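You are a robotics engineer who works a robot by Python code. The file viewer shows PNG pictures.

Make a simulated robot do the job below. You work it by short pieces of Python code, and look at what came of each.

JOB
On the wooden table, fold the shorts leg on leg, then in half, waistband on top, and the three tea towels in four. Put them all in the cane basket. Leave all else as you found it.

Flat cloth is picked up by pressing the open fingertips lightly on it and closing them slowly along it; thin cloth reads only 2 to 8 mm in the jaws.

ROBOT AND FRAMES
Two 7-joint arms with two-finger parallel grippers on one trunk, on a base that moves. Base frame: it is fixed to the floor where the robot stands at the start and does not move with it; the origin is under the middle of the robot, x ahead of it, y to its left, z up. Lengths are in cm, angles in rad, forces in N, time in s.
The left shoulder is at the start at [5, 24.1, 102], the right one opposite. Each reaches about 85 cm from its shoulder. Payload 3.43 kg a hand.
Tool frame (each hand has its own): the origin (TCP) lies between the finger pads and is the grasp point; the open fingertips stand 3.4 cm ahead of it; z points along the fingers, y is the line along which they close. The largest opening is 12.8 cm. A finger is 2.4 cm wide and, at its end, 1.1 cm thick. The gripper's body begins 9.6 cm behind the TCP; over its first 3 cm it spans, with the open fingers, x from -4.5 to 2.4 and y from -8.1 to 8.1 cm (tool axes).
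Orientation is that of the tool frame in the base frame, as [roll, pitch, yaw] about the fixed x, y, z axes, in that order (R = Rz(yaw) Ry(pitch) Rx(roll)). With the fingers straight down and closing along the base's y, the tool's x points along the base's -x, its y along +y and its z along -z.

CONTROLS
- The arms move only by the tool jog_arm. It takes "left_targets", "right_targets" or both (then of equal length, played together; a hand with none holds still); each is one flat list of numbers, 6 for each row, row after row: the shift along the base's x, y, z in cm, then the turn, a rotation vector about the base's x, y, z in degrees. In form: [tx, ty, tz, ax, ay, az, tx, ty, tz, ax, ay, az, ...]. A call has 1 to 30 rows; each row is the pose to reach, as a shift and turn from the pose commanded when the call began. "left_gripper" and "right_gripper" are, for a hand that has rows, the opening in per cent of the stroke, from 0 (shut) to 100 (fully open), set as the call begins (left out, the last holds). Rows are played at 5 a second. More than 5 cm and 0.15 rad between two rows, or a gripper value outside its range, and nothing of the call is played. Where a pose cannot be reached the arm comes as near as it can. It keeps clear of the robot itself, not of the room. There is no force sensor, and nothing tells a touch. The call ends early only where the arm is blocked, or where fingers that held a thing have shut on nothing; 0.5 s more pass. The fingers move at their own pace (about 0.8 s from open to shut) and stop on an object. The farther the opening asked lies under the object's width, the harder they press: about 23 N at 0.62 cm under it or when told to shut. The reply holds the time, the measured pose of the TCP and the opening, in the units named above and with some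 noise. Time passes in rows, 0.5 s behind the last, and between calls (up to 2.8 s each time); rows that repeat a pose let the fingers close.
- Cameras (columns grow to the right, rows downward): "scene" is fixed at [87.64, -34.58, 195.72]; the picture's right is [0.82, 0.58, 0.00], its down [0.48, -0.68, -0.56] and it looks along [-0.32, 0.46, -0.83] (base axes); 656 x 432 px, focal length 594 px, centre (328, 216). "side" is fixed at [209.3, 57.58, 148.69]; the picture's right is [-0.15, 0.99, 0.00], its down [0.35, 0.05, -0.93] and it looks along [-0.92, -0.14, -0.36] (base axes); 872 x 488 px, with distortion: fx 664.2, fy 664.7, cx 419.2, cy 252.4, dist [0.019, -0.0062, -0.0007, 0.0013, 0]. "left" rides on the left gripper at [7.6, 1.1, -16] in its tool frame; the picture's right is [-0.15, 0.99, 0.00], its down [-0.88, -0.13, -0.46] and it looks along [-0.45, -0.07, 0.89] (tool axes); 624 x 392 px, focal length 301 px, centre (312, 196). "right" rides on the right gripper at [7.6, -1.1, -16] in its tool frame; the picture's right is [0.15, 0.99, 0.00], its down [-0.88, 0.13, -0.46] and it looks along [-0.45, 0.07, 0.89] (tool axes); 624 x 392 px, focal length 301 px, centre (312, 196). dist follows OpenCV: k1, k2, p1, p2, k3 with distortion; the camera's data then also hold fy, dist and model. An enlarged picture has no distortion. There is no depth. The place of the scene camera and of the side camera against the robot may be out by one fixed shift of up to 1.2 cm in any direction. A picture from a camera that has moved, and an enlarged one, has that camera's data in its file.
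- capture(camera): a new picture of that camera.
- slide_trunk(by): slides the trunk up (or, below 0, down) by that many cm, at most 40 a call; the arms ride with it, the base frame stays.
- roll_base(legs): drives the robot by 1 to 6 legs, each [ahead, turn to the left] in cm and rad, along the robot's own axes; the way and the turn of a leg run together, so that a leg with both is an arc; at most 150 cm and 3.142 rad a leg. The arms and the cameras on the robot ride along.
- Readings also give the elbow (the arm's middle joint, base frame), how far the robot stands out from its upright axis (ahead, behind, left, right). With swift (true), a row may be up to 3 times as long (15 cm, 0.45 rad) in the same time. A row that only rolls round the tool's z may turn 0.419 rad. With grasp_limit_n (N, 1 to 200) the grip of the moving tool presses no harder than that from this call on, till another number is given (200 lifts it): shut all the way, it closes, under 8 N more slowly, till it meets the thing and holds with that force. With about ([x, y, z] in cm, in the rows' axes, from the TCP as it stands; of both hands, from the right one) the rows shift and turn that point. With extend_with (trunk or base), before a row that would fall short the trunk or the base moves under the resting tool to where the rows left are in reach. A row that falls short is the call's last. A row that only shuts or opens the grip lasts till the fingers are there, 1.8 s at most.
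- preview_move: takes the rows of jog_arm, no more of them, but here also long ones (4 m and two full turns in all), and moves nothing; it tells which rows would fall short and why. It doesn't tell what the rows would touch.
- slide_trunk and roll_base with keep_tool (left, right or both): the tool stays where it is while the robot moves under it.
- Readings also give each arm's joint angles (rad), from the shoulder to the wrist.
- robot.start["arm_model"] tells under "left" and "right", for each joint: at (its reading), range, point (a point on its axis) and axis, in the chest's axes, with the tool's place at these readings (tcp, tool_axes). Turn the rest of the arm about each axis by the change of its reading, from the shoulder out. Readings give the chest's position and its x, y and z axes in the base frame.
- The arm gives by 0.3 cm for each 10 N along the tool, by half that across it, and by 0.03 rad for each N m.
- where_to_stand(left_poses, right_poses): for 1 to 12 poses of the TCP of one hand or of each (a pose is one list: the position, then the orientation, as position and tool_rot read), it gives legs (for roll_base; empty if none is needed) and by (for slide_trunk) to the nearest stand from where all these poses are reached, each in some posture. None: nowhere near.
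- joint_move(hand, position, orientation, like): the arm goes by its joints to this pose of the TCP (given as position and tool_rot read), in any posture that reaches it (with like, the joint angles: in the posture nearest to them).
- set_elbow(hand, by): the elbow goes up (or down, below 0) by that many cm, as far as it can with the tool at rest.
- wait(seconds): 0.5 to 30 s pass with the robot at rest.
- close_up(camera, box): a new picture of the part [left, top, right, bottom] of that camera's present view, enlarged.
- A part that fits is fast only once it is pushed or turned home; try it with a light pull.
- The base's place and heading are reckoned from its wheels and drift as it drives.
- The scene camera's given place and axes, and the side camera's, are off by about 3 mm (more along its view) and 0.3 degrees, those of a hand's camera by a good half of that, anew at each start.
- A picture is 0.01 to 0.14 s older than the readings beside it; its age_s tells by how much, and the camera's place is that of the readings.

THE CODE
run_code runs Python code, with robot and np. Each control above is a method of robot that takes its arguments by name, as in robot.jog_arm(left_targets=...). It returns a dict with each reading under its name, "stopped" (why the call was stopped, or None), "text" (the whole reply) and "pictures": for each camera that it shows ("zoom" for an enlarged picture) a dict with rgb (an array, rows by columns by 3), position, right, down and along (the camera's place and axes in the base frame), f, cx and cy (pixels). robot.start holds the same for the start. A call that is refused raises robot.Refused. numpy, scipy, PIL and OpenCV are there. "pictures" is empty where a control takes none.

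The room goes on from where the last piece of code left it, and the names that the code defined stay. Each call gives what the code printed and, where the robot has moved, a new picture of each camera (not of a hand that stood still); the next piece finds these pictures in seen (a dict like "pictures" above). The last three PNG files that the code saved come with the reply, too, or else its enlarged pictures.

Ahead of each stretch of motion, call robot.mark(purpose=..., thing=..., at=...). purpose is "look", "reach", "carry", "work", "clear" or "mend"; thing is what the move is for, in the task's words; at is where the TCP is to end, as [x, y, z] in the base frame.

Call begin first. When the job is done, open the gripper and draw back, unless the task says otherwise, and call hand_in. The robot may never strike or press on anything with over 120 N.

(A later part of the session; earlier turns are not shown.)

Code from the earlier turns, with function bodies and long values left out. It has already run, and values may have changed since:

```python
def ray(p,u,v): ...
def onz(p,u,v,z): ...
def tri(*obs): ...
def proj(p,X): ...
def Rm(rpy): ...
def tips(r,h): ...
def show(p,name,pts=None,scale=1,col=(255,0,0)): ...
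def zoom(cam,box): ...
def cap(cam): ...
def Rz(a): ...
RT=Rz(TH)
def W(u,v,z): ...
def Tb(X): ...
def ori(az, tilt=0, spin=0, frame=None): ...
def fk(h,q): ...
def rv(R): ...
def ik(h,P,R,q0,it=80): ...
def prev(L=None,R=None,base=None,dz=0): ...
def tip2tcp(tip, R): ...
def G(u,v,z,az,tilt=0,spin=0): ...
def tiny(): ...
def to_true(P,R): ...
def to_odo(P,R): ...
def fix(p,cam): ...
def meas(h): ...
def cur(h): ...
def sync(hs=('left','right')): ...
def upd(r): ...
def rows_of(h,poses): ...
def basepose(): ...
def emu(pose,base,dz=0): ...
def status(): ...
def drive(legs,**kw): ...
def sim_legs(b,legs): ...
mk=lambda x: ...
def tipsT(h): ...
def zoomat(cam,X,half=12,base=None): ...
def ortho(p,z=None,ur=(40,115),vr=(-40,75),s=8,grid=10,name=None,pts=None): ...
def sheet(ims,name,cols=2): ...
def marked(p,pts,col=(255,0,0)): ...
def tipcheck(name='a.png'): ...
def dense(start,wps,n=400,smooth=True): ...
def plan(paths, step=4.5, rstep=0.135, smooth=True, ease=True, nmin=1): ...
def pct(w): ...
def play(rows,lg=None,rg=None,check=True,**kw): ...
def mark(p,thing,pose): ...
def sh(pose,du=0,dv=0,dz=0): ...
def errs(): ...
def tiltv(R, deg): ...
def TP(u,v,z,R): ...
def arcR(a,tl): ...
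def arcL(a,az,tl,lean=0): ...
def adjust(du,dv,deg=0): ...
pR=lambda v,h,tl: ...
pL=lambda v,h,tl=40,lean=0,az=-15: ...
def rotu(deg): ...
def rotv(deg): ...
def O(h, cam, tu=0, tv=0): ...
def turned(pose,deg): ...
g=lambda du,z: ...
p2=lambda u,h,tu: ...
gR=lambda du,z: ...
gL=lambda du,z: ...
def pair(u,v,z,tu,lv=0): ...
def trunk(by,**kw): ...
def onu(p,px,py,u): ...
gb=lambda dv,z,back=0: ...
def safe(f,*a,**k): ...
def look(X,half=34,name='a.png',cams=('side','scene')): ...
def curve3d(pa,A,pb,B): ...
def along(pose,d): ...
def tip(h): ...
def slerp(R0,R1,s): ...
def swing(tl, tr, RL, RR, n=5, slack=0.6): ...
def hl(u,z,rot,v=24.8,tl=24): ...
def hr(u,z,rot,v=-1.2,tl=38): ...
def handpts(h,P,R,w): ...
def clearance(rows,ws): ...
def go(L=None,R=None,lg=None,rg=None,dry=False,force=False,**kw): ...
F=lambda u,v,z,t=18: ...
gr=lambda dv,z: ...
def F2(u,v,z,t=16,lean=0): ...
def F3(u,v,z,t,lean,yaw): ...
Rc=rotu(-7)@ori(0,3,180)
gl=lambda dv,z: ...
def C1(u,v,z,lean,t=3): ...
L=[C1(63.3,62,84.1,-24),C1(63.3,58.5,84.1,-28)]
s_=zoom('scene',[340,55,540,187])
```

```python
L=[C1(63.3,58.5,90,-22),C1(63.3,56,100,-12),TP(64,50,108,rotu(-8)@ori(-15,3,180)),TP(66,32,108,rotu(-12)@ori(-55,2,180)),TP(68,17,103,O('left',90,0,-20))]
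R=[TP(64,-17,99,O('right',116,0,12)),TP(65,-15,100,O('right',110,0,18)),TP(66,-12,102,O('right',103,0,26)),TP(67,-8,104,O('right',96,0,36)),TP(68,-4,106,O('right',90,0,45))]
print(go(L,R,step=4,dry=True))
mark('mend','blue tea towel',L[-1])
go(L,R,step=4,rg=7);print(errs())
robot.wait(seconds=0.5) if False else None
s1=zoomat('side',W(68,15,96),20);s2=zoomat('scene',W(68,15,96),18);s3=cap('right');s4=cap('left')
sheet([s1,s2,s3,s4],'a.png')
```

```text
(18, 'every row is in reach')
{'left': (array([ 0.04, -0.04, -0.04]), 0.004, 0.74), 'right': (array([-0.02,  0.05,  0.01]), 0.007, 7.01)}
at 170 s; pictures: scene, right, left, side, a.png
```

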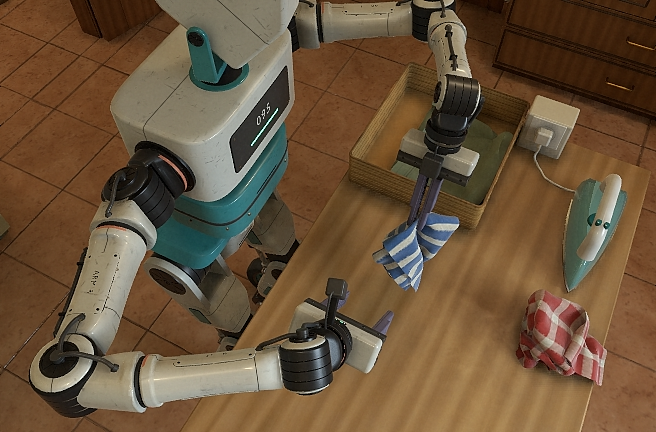

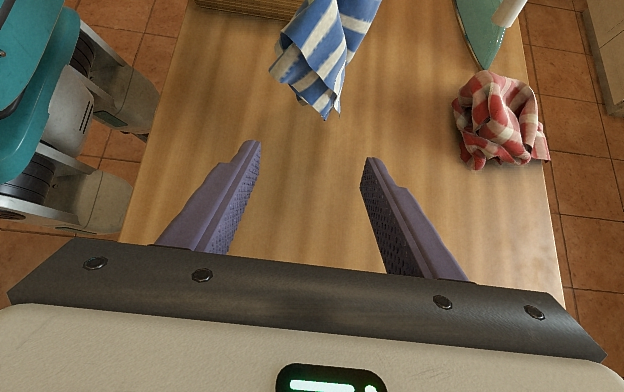

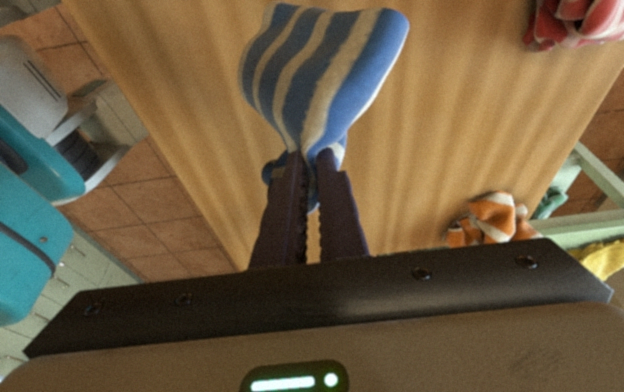

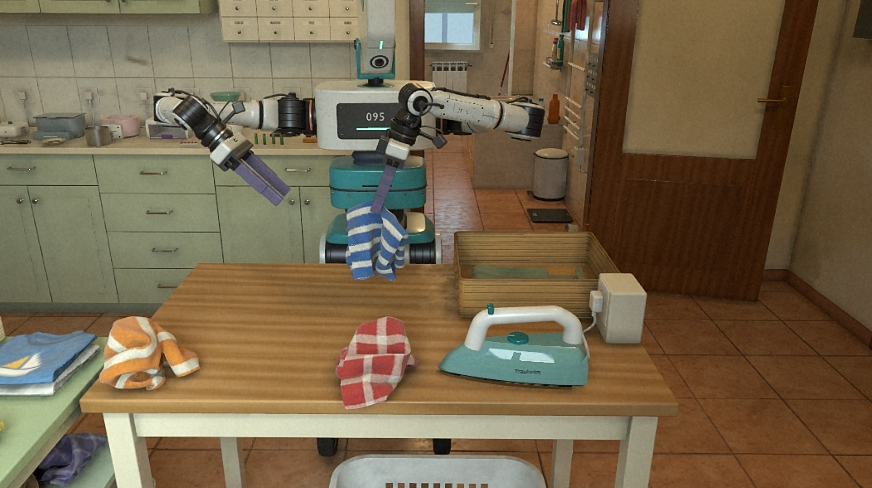

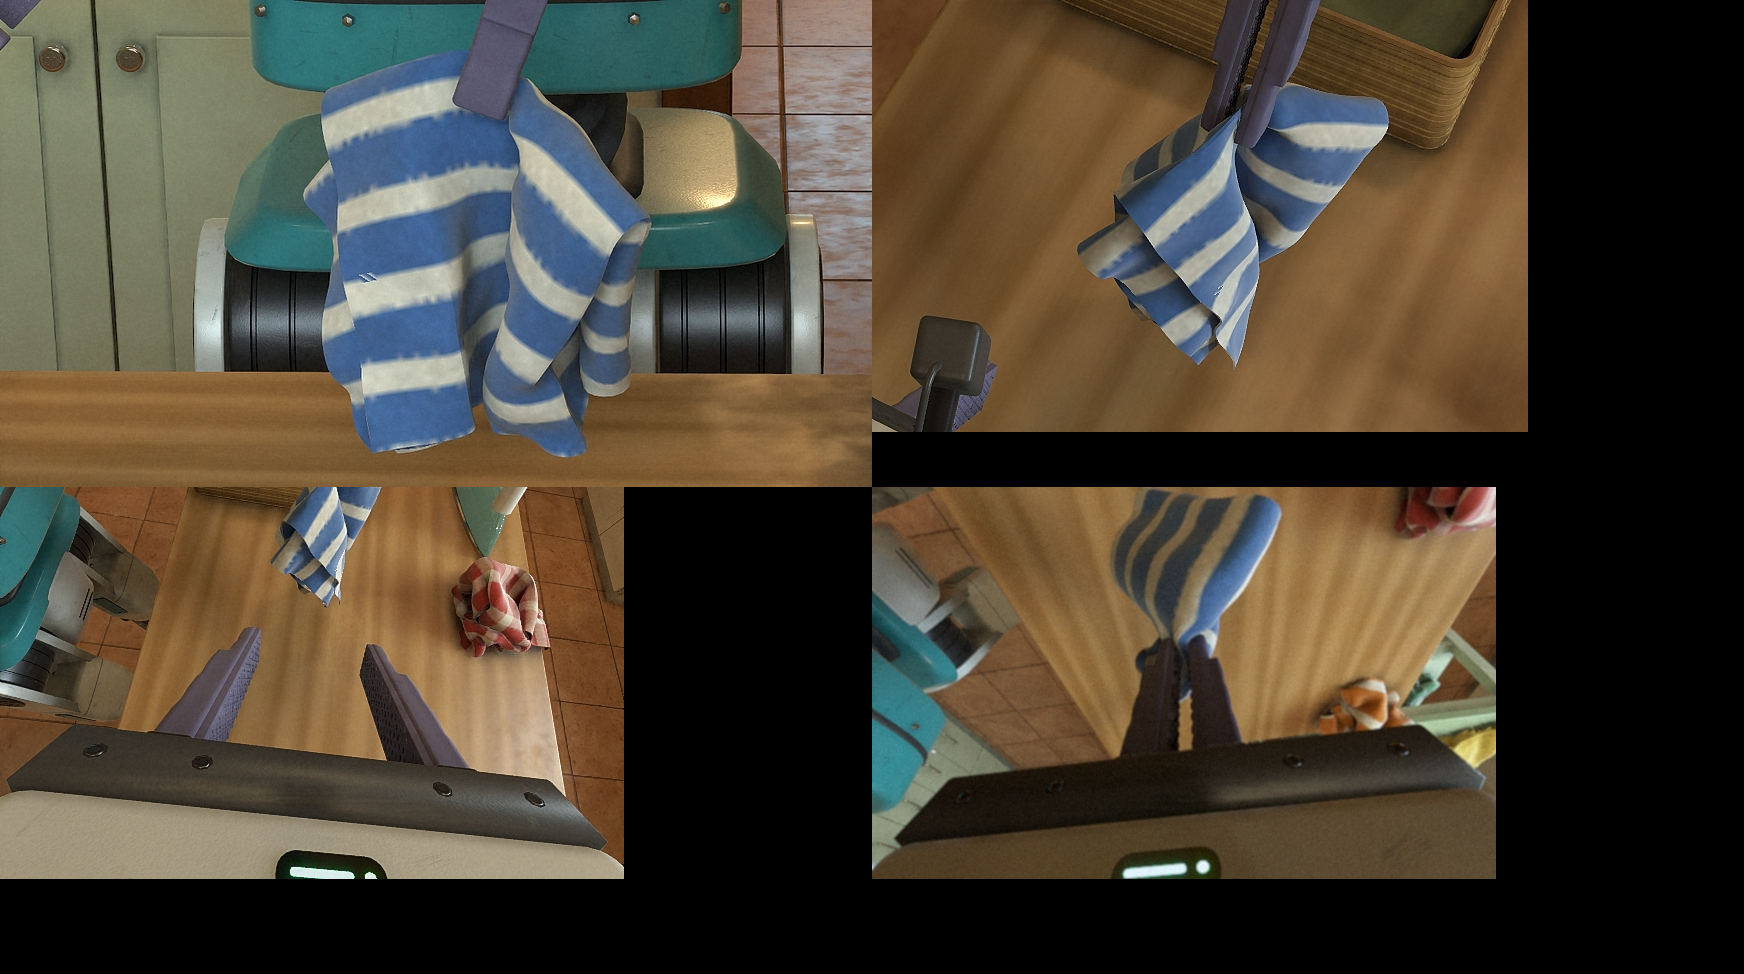

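```python
s1=zoomat('side',W(67,12,97),12);s2=zoomat('scene',W(67,12,97),11);s3=zoom('right',[245,0,385,125])
sheet([s1,s2,s3],'a.png')
```

```text
at 171 s; pictures: a.png
```

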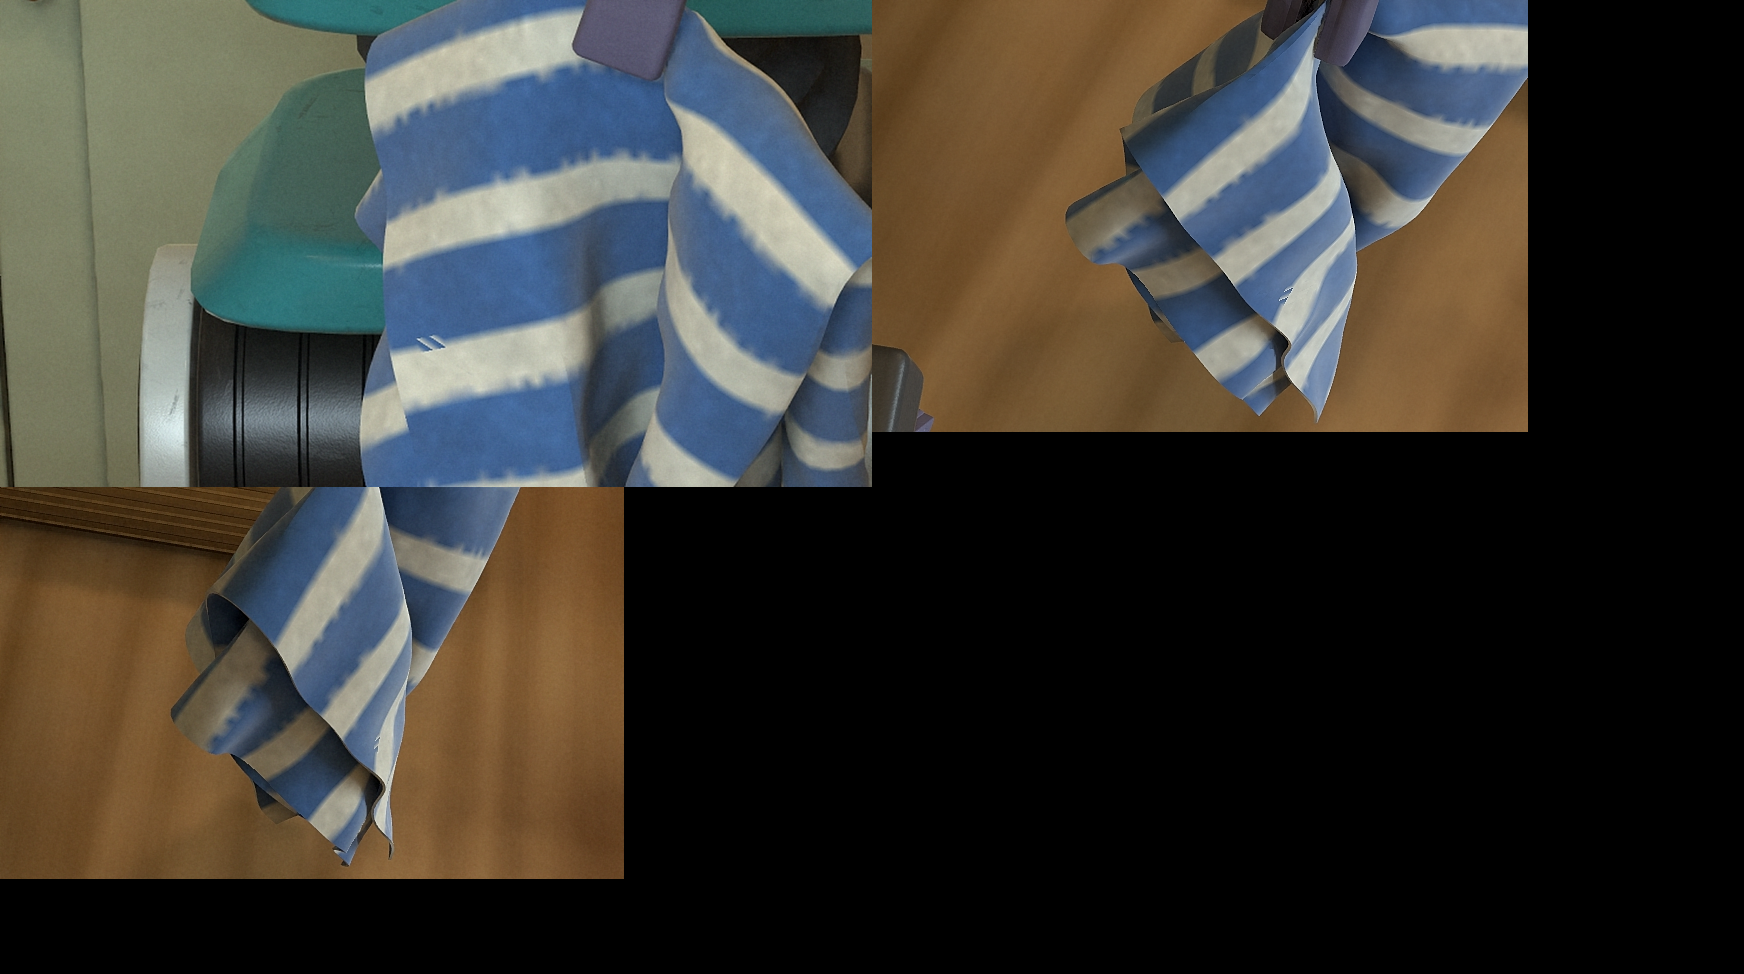

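```python
for nm,o in (('outer top',[(s1,378,38),(s2,1125-872,138),(s3,212,595-487)]),('inner top',[(s1,358,212),(s2,1067-872,212),(s3,172,712-487)]),('outer stripe1',[(s1,370,110),(s2,1168-872,203),(s3,280,648-487)]),('outer stripe2',[(s1,387,245),(s2,1228-872,275),(s3,327,730-487)]),('inner stripe',[(s2,1102-872,262),(s3,212,753-487)])):
    P,e=tri(*o);print(nm,Tb(P),e)
print(tip('left'))
```

```text
outer top [ 64.33  10.37 102.42] [0.37, 0.14, 0.33]
inner top [63.03  9.82 97.19] [0.86, 0.21, 0.64]
outer stripe1 [ 66.37  10.12 100.87] [0.16, 0.27, 0.4]
outer stripe2 [68.46 10.54 97.42] [0.15, 0.36, 0.23]
inner stripe [64.63  8.78 97.53] [0.22, 0.22]
[ 68.  17. 103.]
at 171 s; pictures: none, as the robot has not moved
```

```python
L=[TP(73,16,104,Rz(np.radians(32))@O('left',90,0,-20))]
R=[TP(70.5,-3,101,ori(74,62,0))]
mark('mend','blue tea towel',R[-1])
go(L,R,step=3,rstep=0.1,rg=5.5);print(errs())
```

```text
{'left': (array([ 0.01, -0.01, -0.1 ]), 0.002, 0.78), 'right': (array([0.01, 0.04, 0.04]), 0.005, 5.51)}
at 173 s; pictures: scene, right, left, side
```

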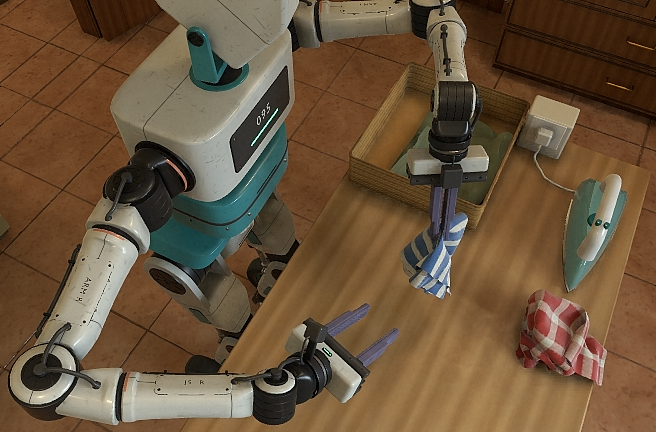

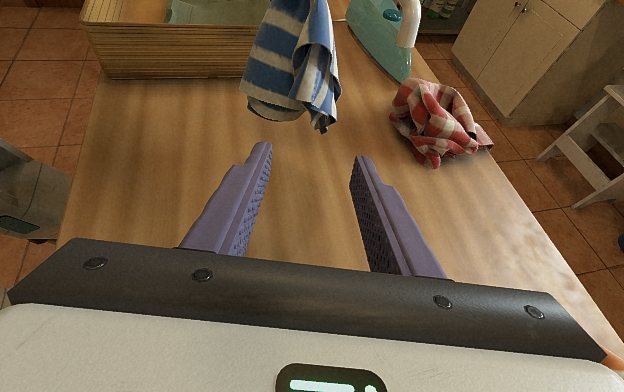

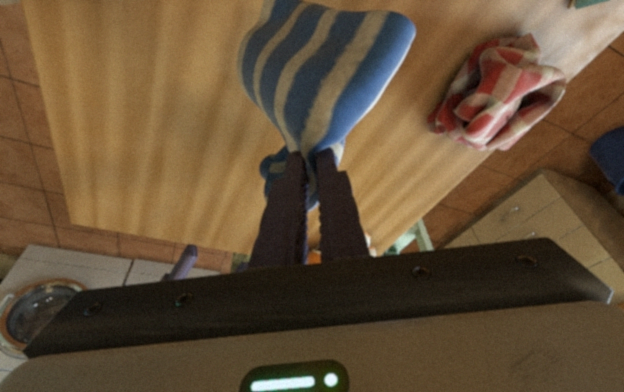

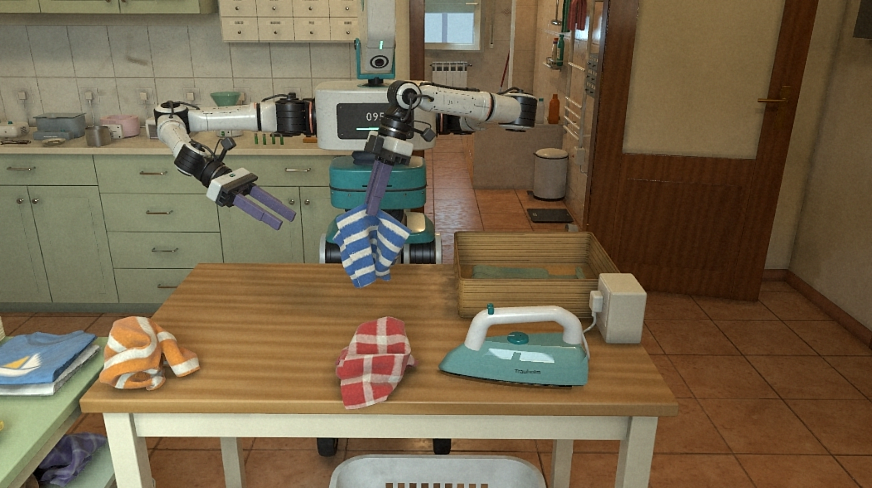

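```python
C=W(73,9,98)
s1=zoomat('side',C,13);s2=zoomat('scene',C,11);s3=zoomat('right',C,12)
sheet([s1,s2,s3],'a.png')
```

```text
at 174 s; pictures: a.png
```

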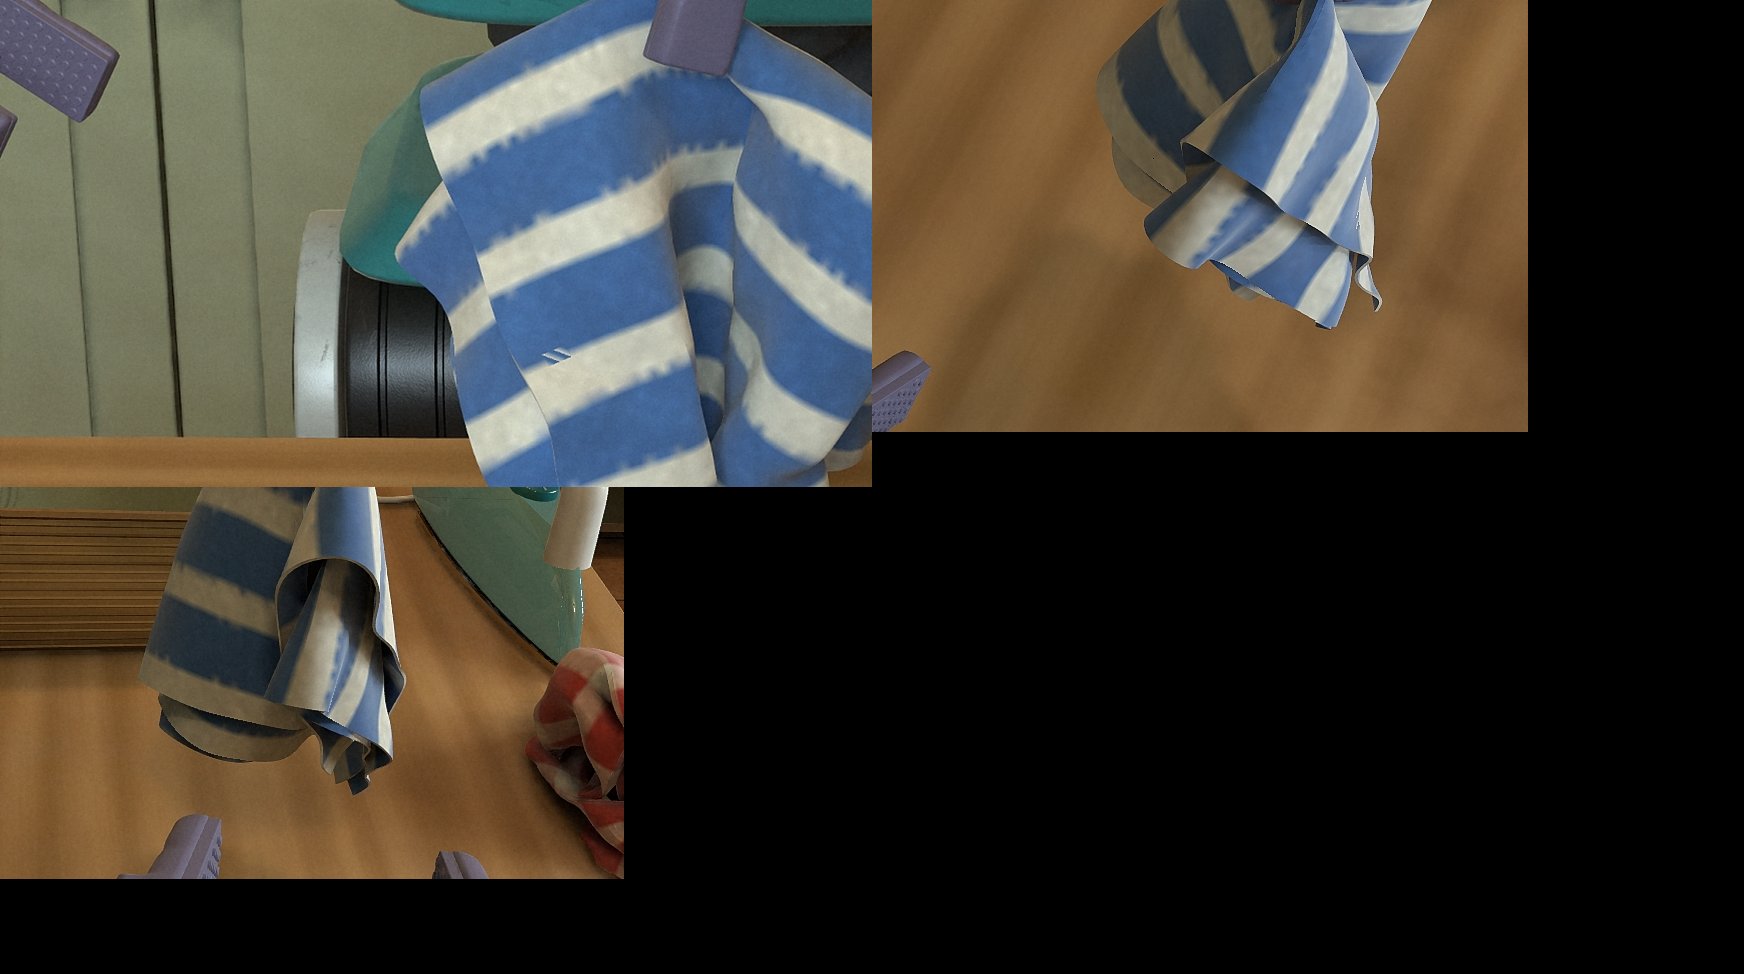

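```python
B=[(273,222),(276,238),(293,255),(315,266),(328,267),(340,260),(388,290),(425,308),(458,328)]
c=curve3d(s3,[(266,212),(278,217),(298,223),(315,227),(328,226),(340,236),(352,243),(372,258),(392,275)],s2,B);print(c)
print(Tb(tri((s1,396,252),(s2,273,228))[0]),tri((s1,396,252),(s2,273,228))[1])
print('stripe at outer rim',Tb(tri((s2,358,177),(s3,345,85))[0]),tri((s2,358,177),(s3,345,85))[1])
print('outer top',Tb(tri((s1,421,93),(s2,311,145),(s3,320,72))[0]),tri((s1,421,93),(s2,311,145),(s3,320,72))[1])
print(Tb(tri((s2,455,326),(s3,360,305))[0]),Tb(tri((s2,375,298),(s3,340,293))[0]))
```

```text
[[71.13  8.14 97.94  0.36]
 [71.38  7.85 98.05  0.  ]
 [71.98  7.19 98.29  0.  ]
 [72.61  7.05 98.2   0.  ]
 [73.07  6.98 98.29  0.  ]
 [74.1   8.42 96.6   0.  ]
 [74.72  8.59 96.09  0.02]
 [75.97  9.17 94.73  0.  ]
 [77.47 10.   92.94  0.  ]]
[71.45  7.72 97.42] [0.35, 0.35]
stripe at outer rim [ 73.46   8.28 102.81] [0.18, 0.18]
outer top [ 72.2    8.57 102.86] [0.32, 0.39, 0.41]
[77.58 12.66 88.24] [75.08 10.05 92.04]
at 174 s; pictures: none, as the robot has not moved
```

```python
def frame(z,n,like):
    z=RT@np.array(z,float);z/=np.linalg.norm(z);n=RT@np.array(n,float);n-=z*(n@z);n/=np.linalg.norm(n)
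    if n@like[:,1]<0: n=-n
    return np.stack([np.cross(n,z),n,z],1)
Rg=frame((0.47,0.85,-0.22),(0.67,-0.55,0.45),cur('right')[1])
gR_=TP(73.1,9.7,97.4,Rg)
mark('mend','blue tea towel',gR_)
go(R=[along(gR_,-6),gR_],step=3,rstep=0.11,rg=5.0);print(errs())
C=W(73,9,98)
s1=zoomat('side',C,11);s2=zoomat('scene',C,10);s3=zoom('right',[190,40,440,200])
sheet([s1,s2,s3],'a.png')
```

```text
{'left': (array([ 0.06, -0.01, -0.04]), 0.003, 0.78), 'right': (array([-0.  ,  0.11, -0.02]), 0.004, 5.01)}
at 176 s; pictures: scene, right, side, a.png
```

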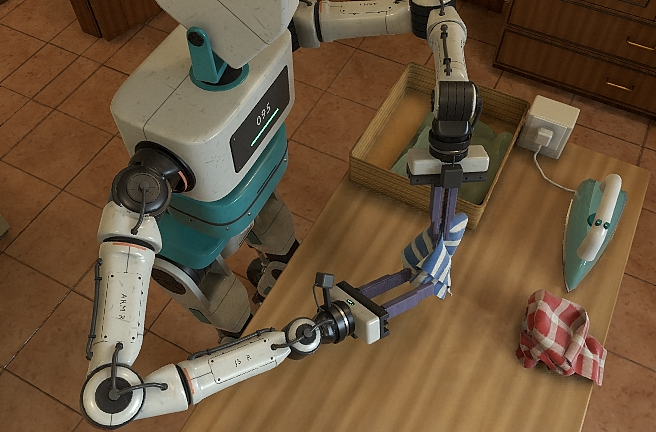

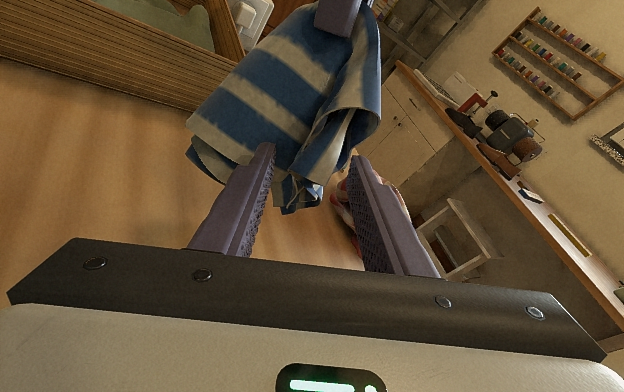

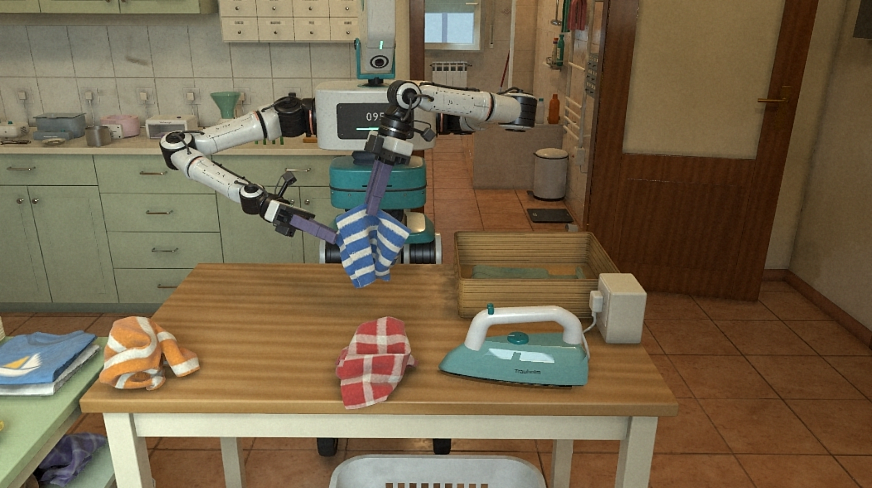

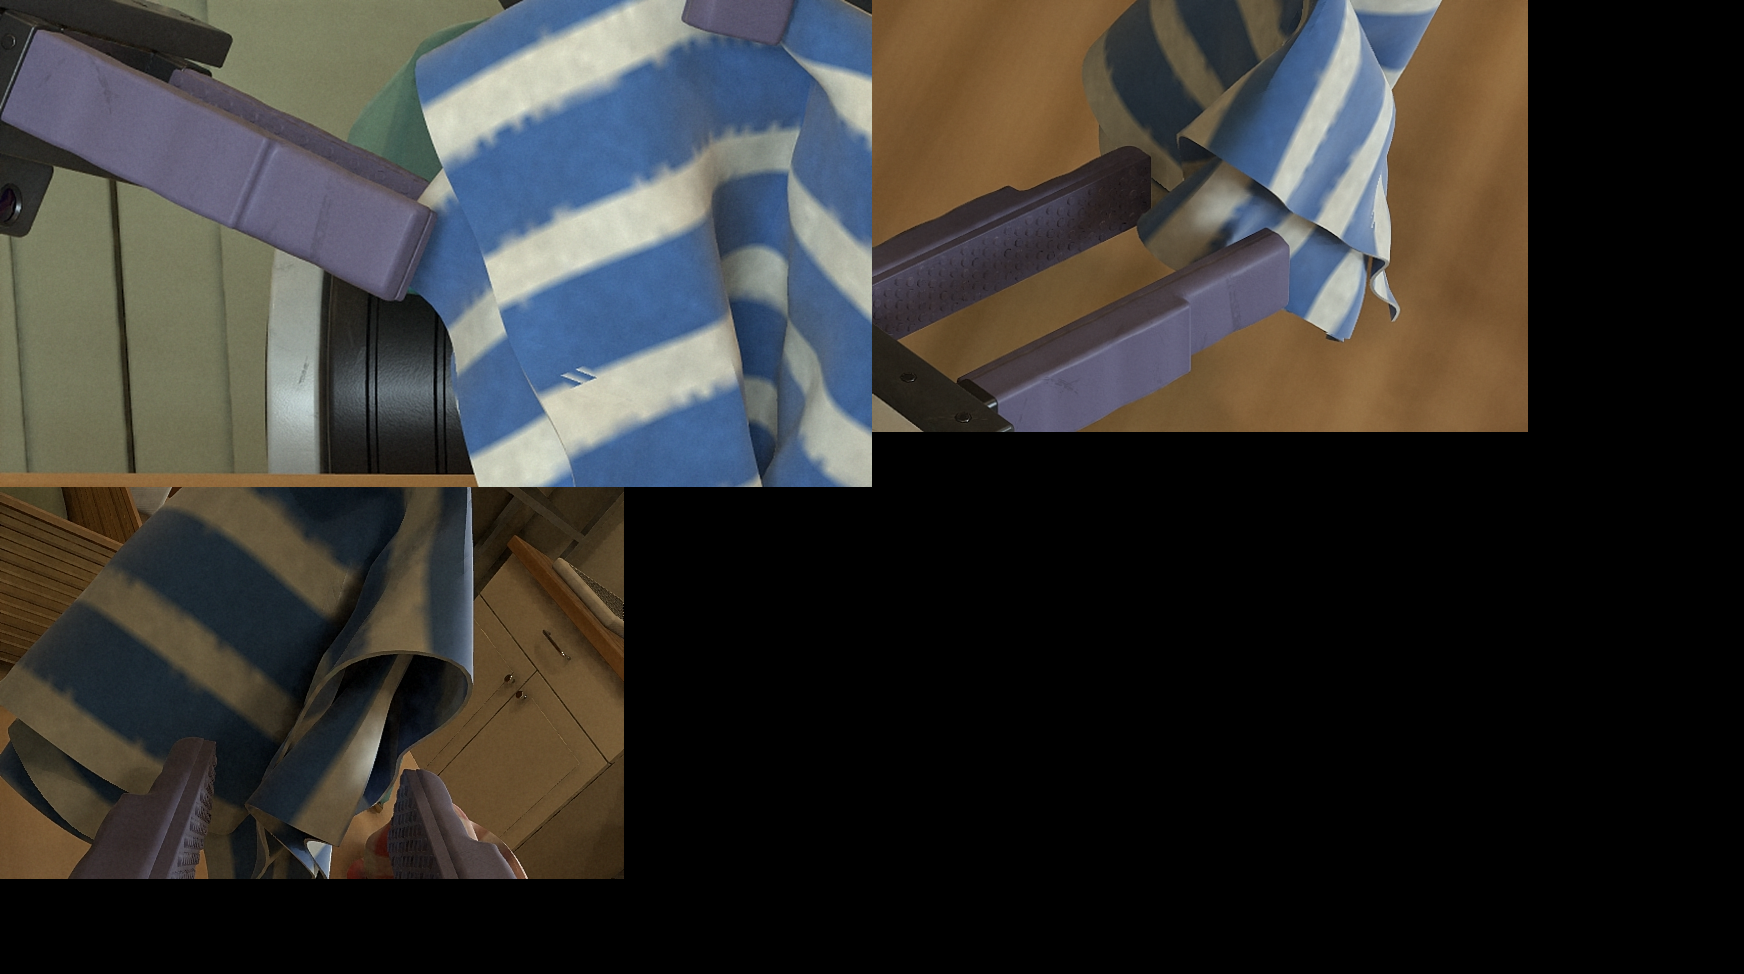

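```python
safe(go,R=[along(gR_,0.5)],rg=0,nmin=4);print(errs())
L,R=swing((66,14.6,100),(66,5.0,100),O('left',90,0,-14),ori(90,36,0),n=3,slack=0.2)
print(go(L,R,dry=True,step=3,rstep=0.11))
mark('mend','blue tea towel',L[-1])
go(L,R,step=3,rstep=0.11);print(errs())
C=W(66,14,94)
s1=zoomat('side',C,19);s2=zoomat('scene',C,17)
sheet([s1,s2],'a.png')
```

```text
{'left': (array([ 0.06,  0.01, -0.05]), 0.002, 0.78), 'right': (array([-0.06,  0.03, -0.04]), 0.006, 0.34)}
(9, 'every row is in reach')
{'left': (array([ 0.01,  0.03, -0.02]), 0.002, 0.74), 'right': (array([-0.04, -0.01, -0.  ]), 0.002, 0.34)}
at 180 s; pictures: scene, right, left, side, a.png
```

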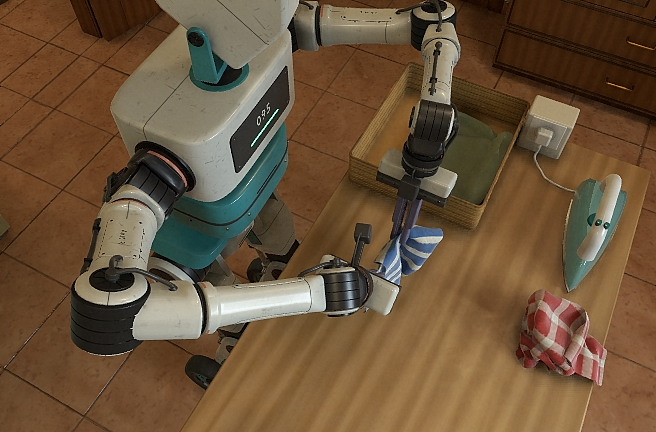

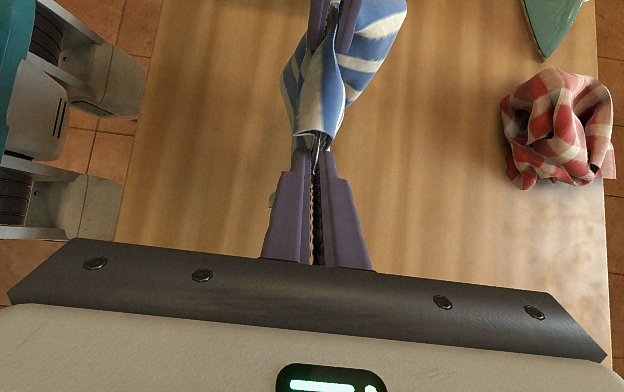

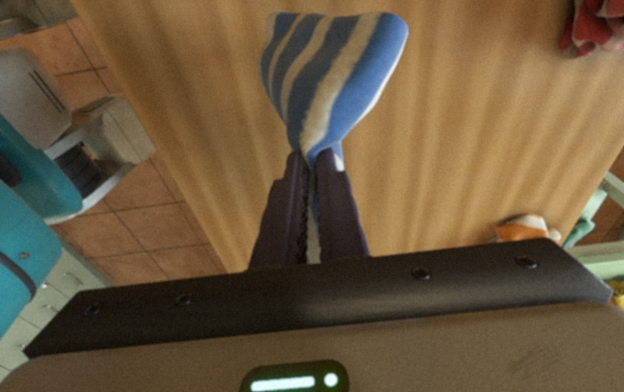

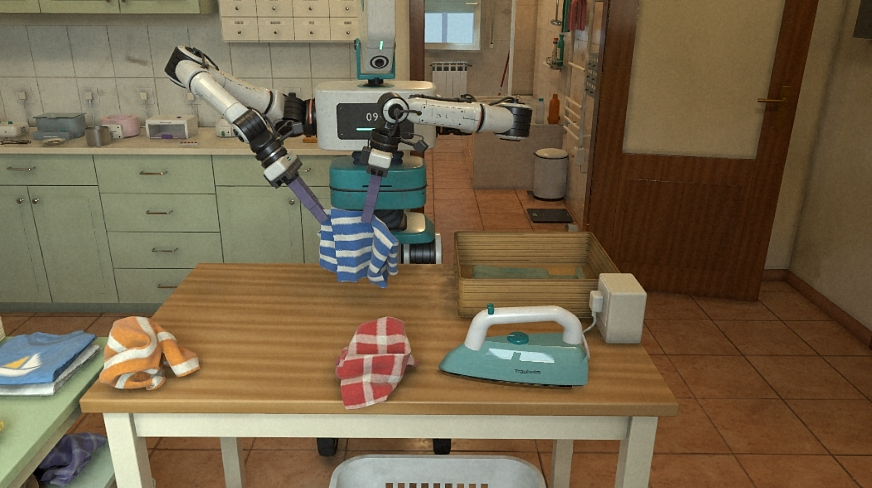

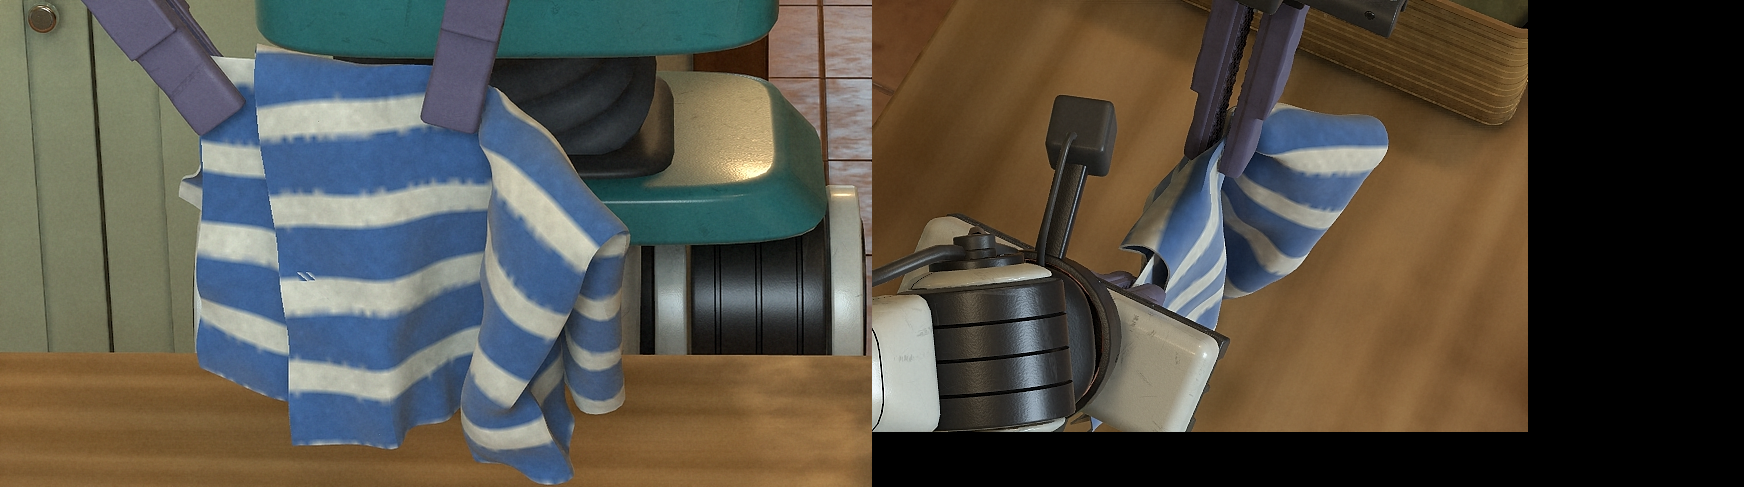

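```python
def pp(u,z,tu): return TP(u,14.6,z,O('left',90,tu,-14)),TP(u,5.0,z,rotv(tu)@ori(90,36,0))
ps=[pp(60,99.5,0),pp(60.5,96.5,-2),pp(63,93,-6),pp(69,86.3,-15),pp(72.5,82.0,-20)]
L=[p[0] for p in ps];R=[p[1] for p in ps]
print(go(L,R,dry=True,step=3))
mark('mend','blue tea towel',L[-1])
go(L,R,step=3);print(errs())
s_=zoom('scene',[280,200,480,400])
ortho(s_,z=81,ur=(50,86),vr=(-5,33),s=18,grid=2,name='o1.png')
sheet([zoomat('side',W(68,14,83),17),cap('left')],'a.png')
```

```text
(11, 'every row is in reach')
{'left': (array([-0.01,  0.05, -0.03]), 0.004, 0.72), 'right': (array([-0.01,  0.08,  0.02]), 0.007, 0.34)}
at 184 s; pictures: scene, right, left, side, o1.png, a.png
```

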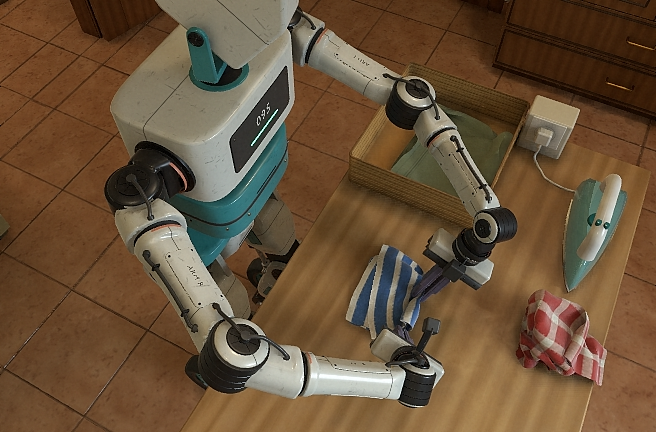

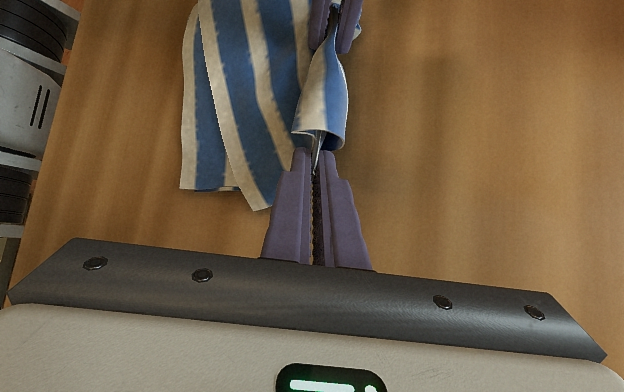

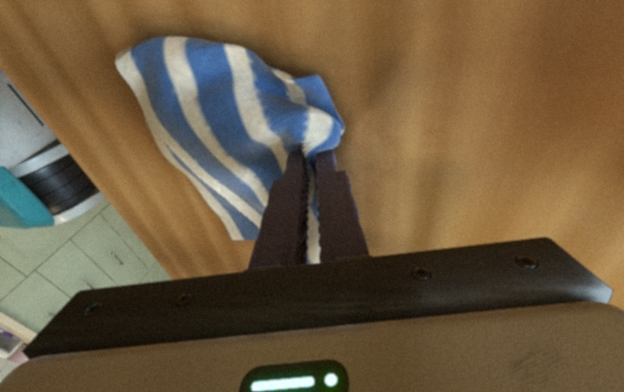

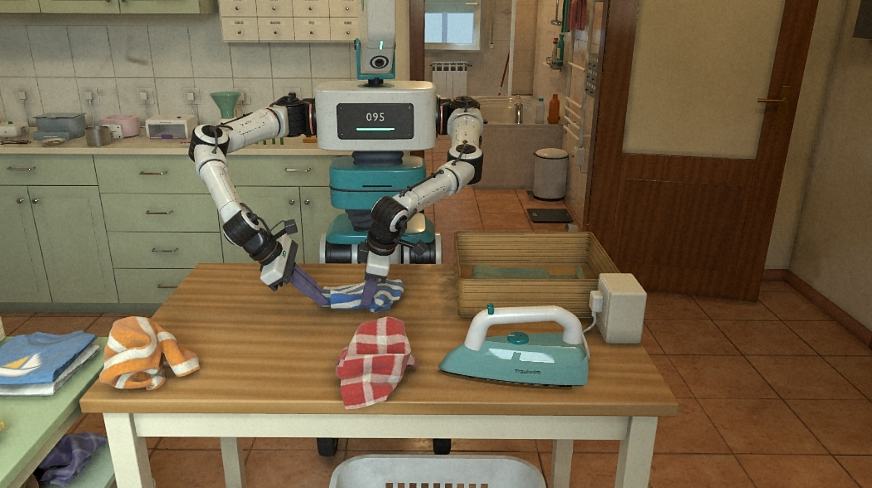

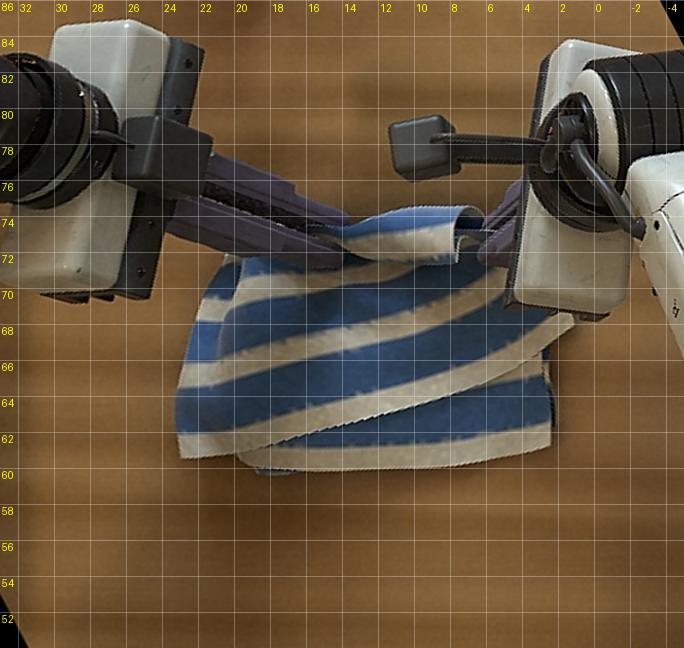

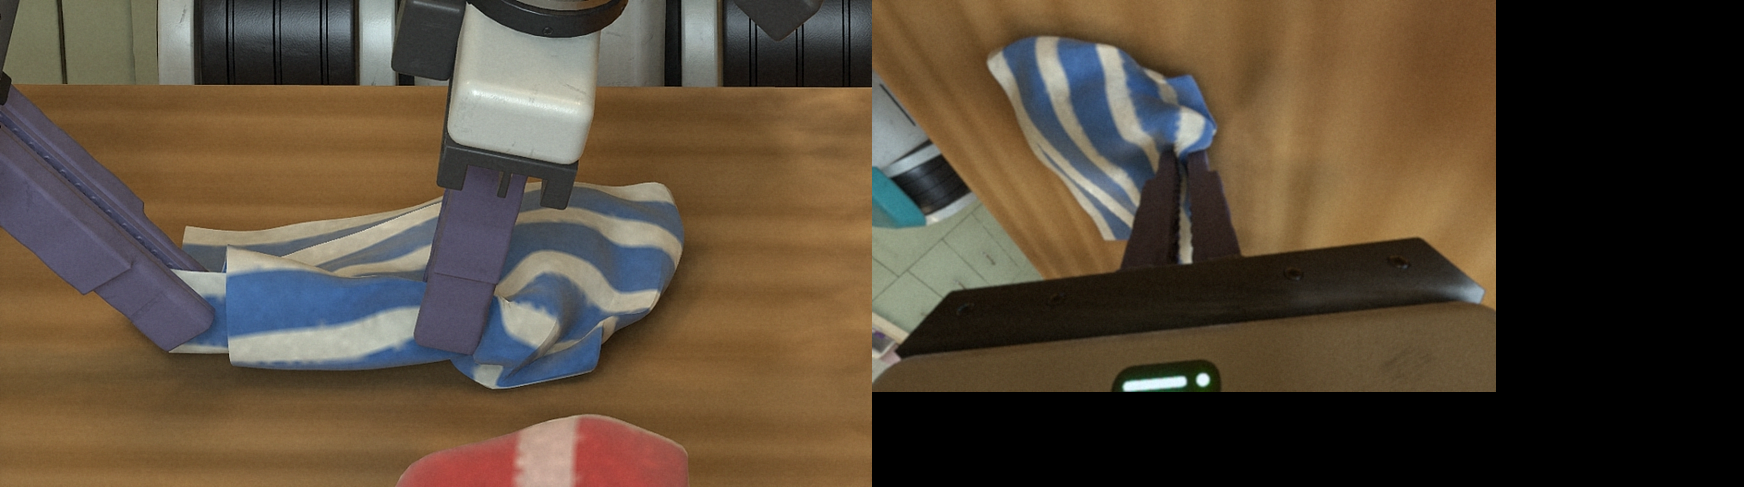

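```python
l0,r0=cur('left'),cur('right')
mark('mend','blue tea towel',TP(66,-2,90,ori(60,10)))
go([sh(l0,dz=0.4)],[sh(r0,dz=0.4)],lg=3,rg=3,nmin=2)
L=[TP(73.5,16.5,88,O('left',90,-14,-18)),TP(70,30,100,ori(-88,45,180))]
R=[TP(73.5,1.5,87,rotv(-14)@ori(90,32,0)),TP(68,-5,92,ori(50,14,0))]
go(L,R,step=4);print(errs())
s_=zoom('scene',[280,200,480,400])
sheet([ortho(s_,z=81,ur=(52,84),vr=(-8,28),s=18,grid=2),ortho(cap('right'),z=81,ur=(52,84),vr=(-8,28),s=18,grid=2)],'o1.png')
s1=zoomat('side',W(68,10,82),15);s2=zoomat('scene',W(67,8,82),13)
sheet([s1,s2],'a.png')
```

```text
{'left': (array([ 0.01,  0.02, -0.  ]), 0.006, 3.02), 'right': (array([0.01, 0.05, 0.04]), 0.008, 3.04)}
at 187 s; pictures: scene, right, left, side, o1.png, a.png
```

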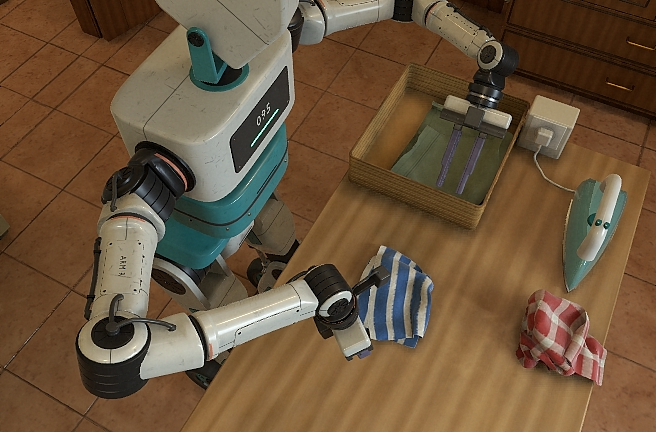

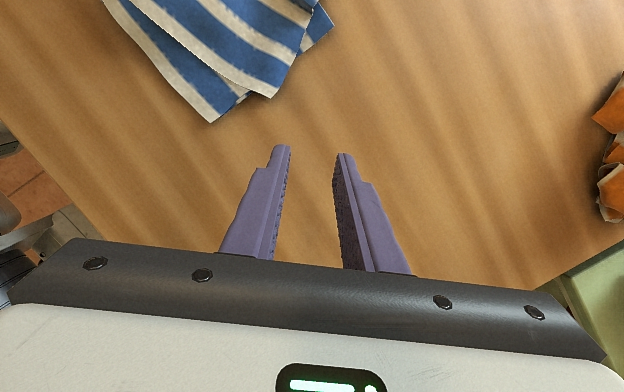

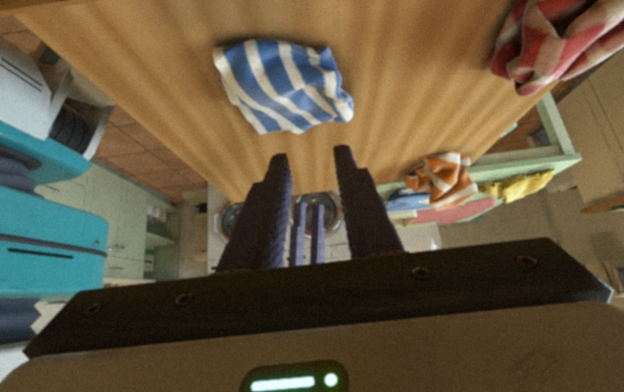

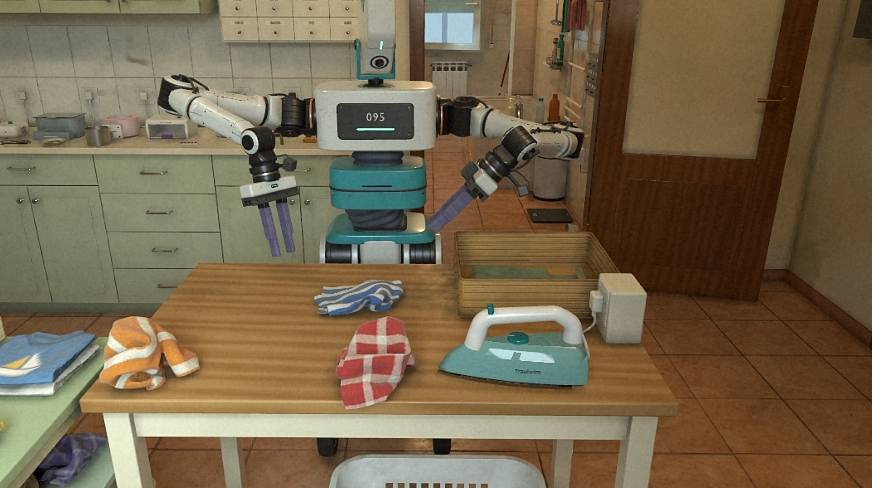

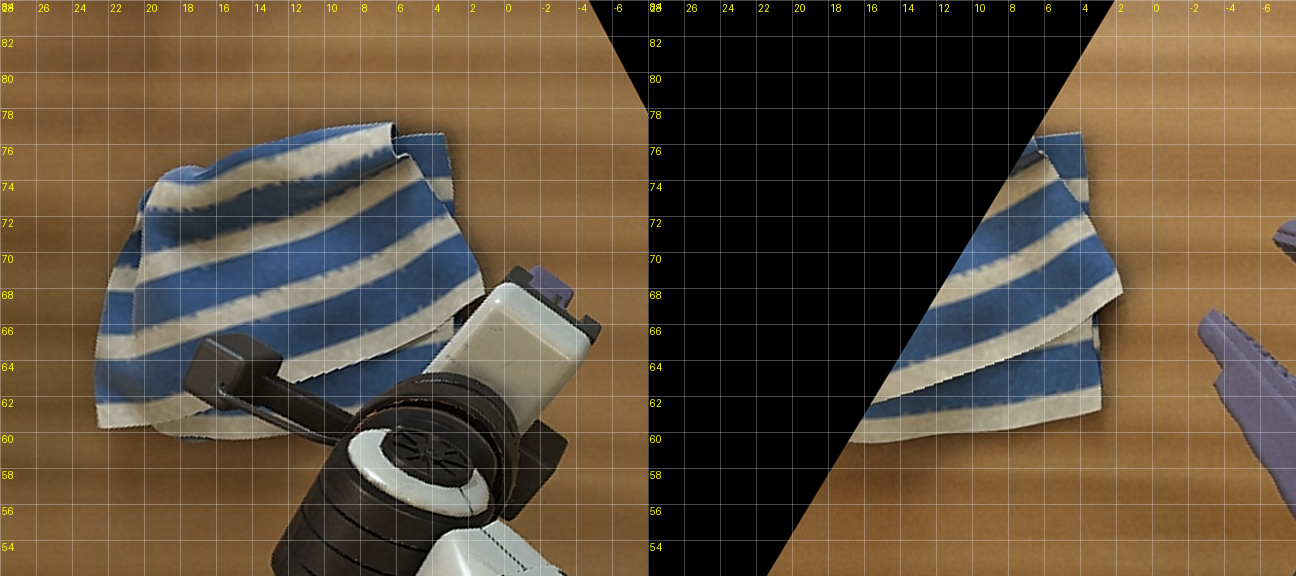

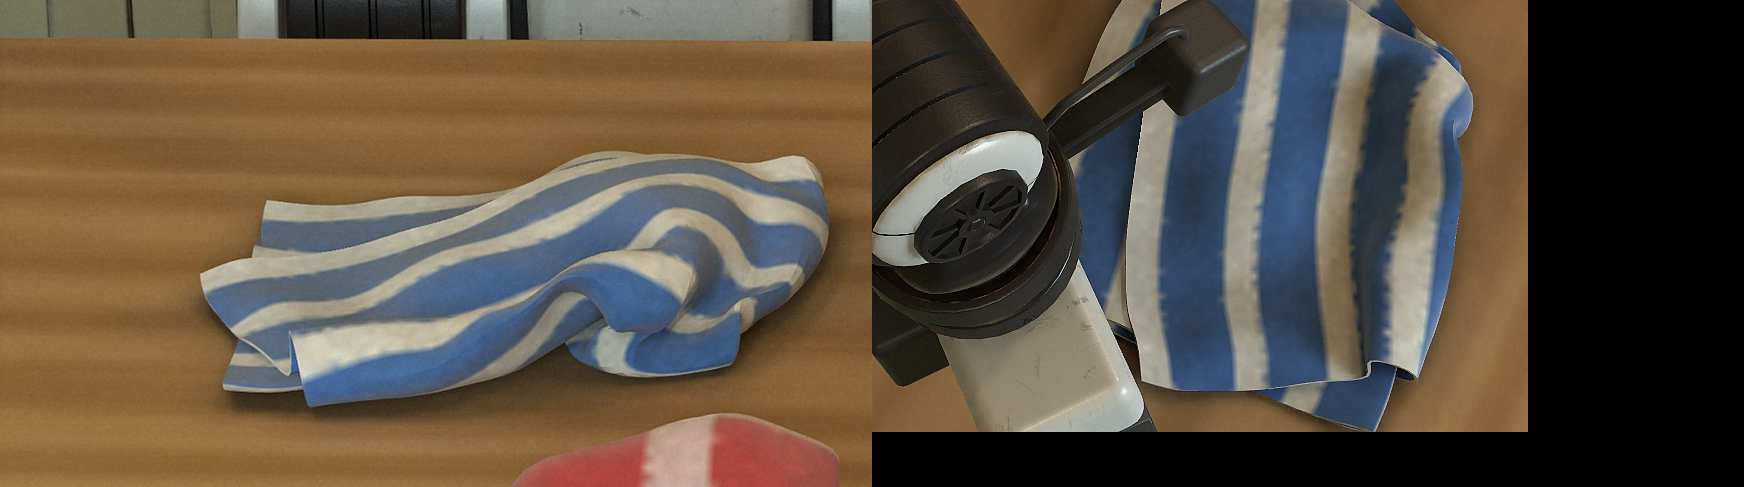

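```python
pr=zoom('right',[200,40,340,130])
show(pr,'b.png')
pr0=cap('right')
A,e=tri((s1,200,273),(s2,1142-872,383),(pr0,272,98));print(Tb(A),e)
print(Tb(tri((s1,235,335),(s2,1240-872,389))[0]),Tb(tri((s1,266,201),(pr0,210,123))[0]),Tb(tri((s1,290,375),(s2,1366-872,378))[0]))
```

```text
[67.79  1.45 80.78] [0.17, 0.33, 0.22]
[71.11  3.14 80.05] [61.23  2.89 80.74] [75.34  5.65 80.62]
at 187 s; pictures: b.png
```

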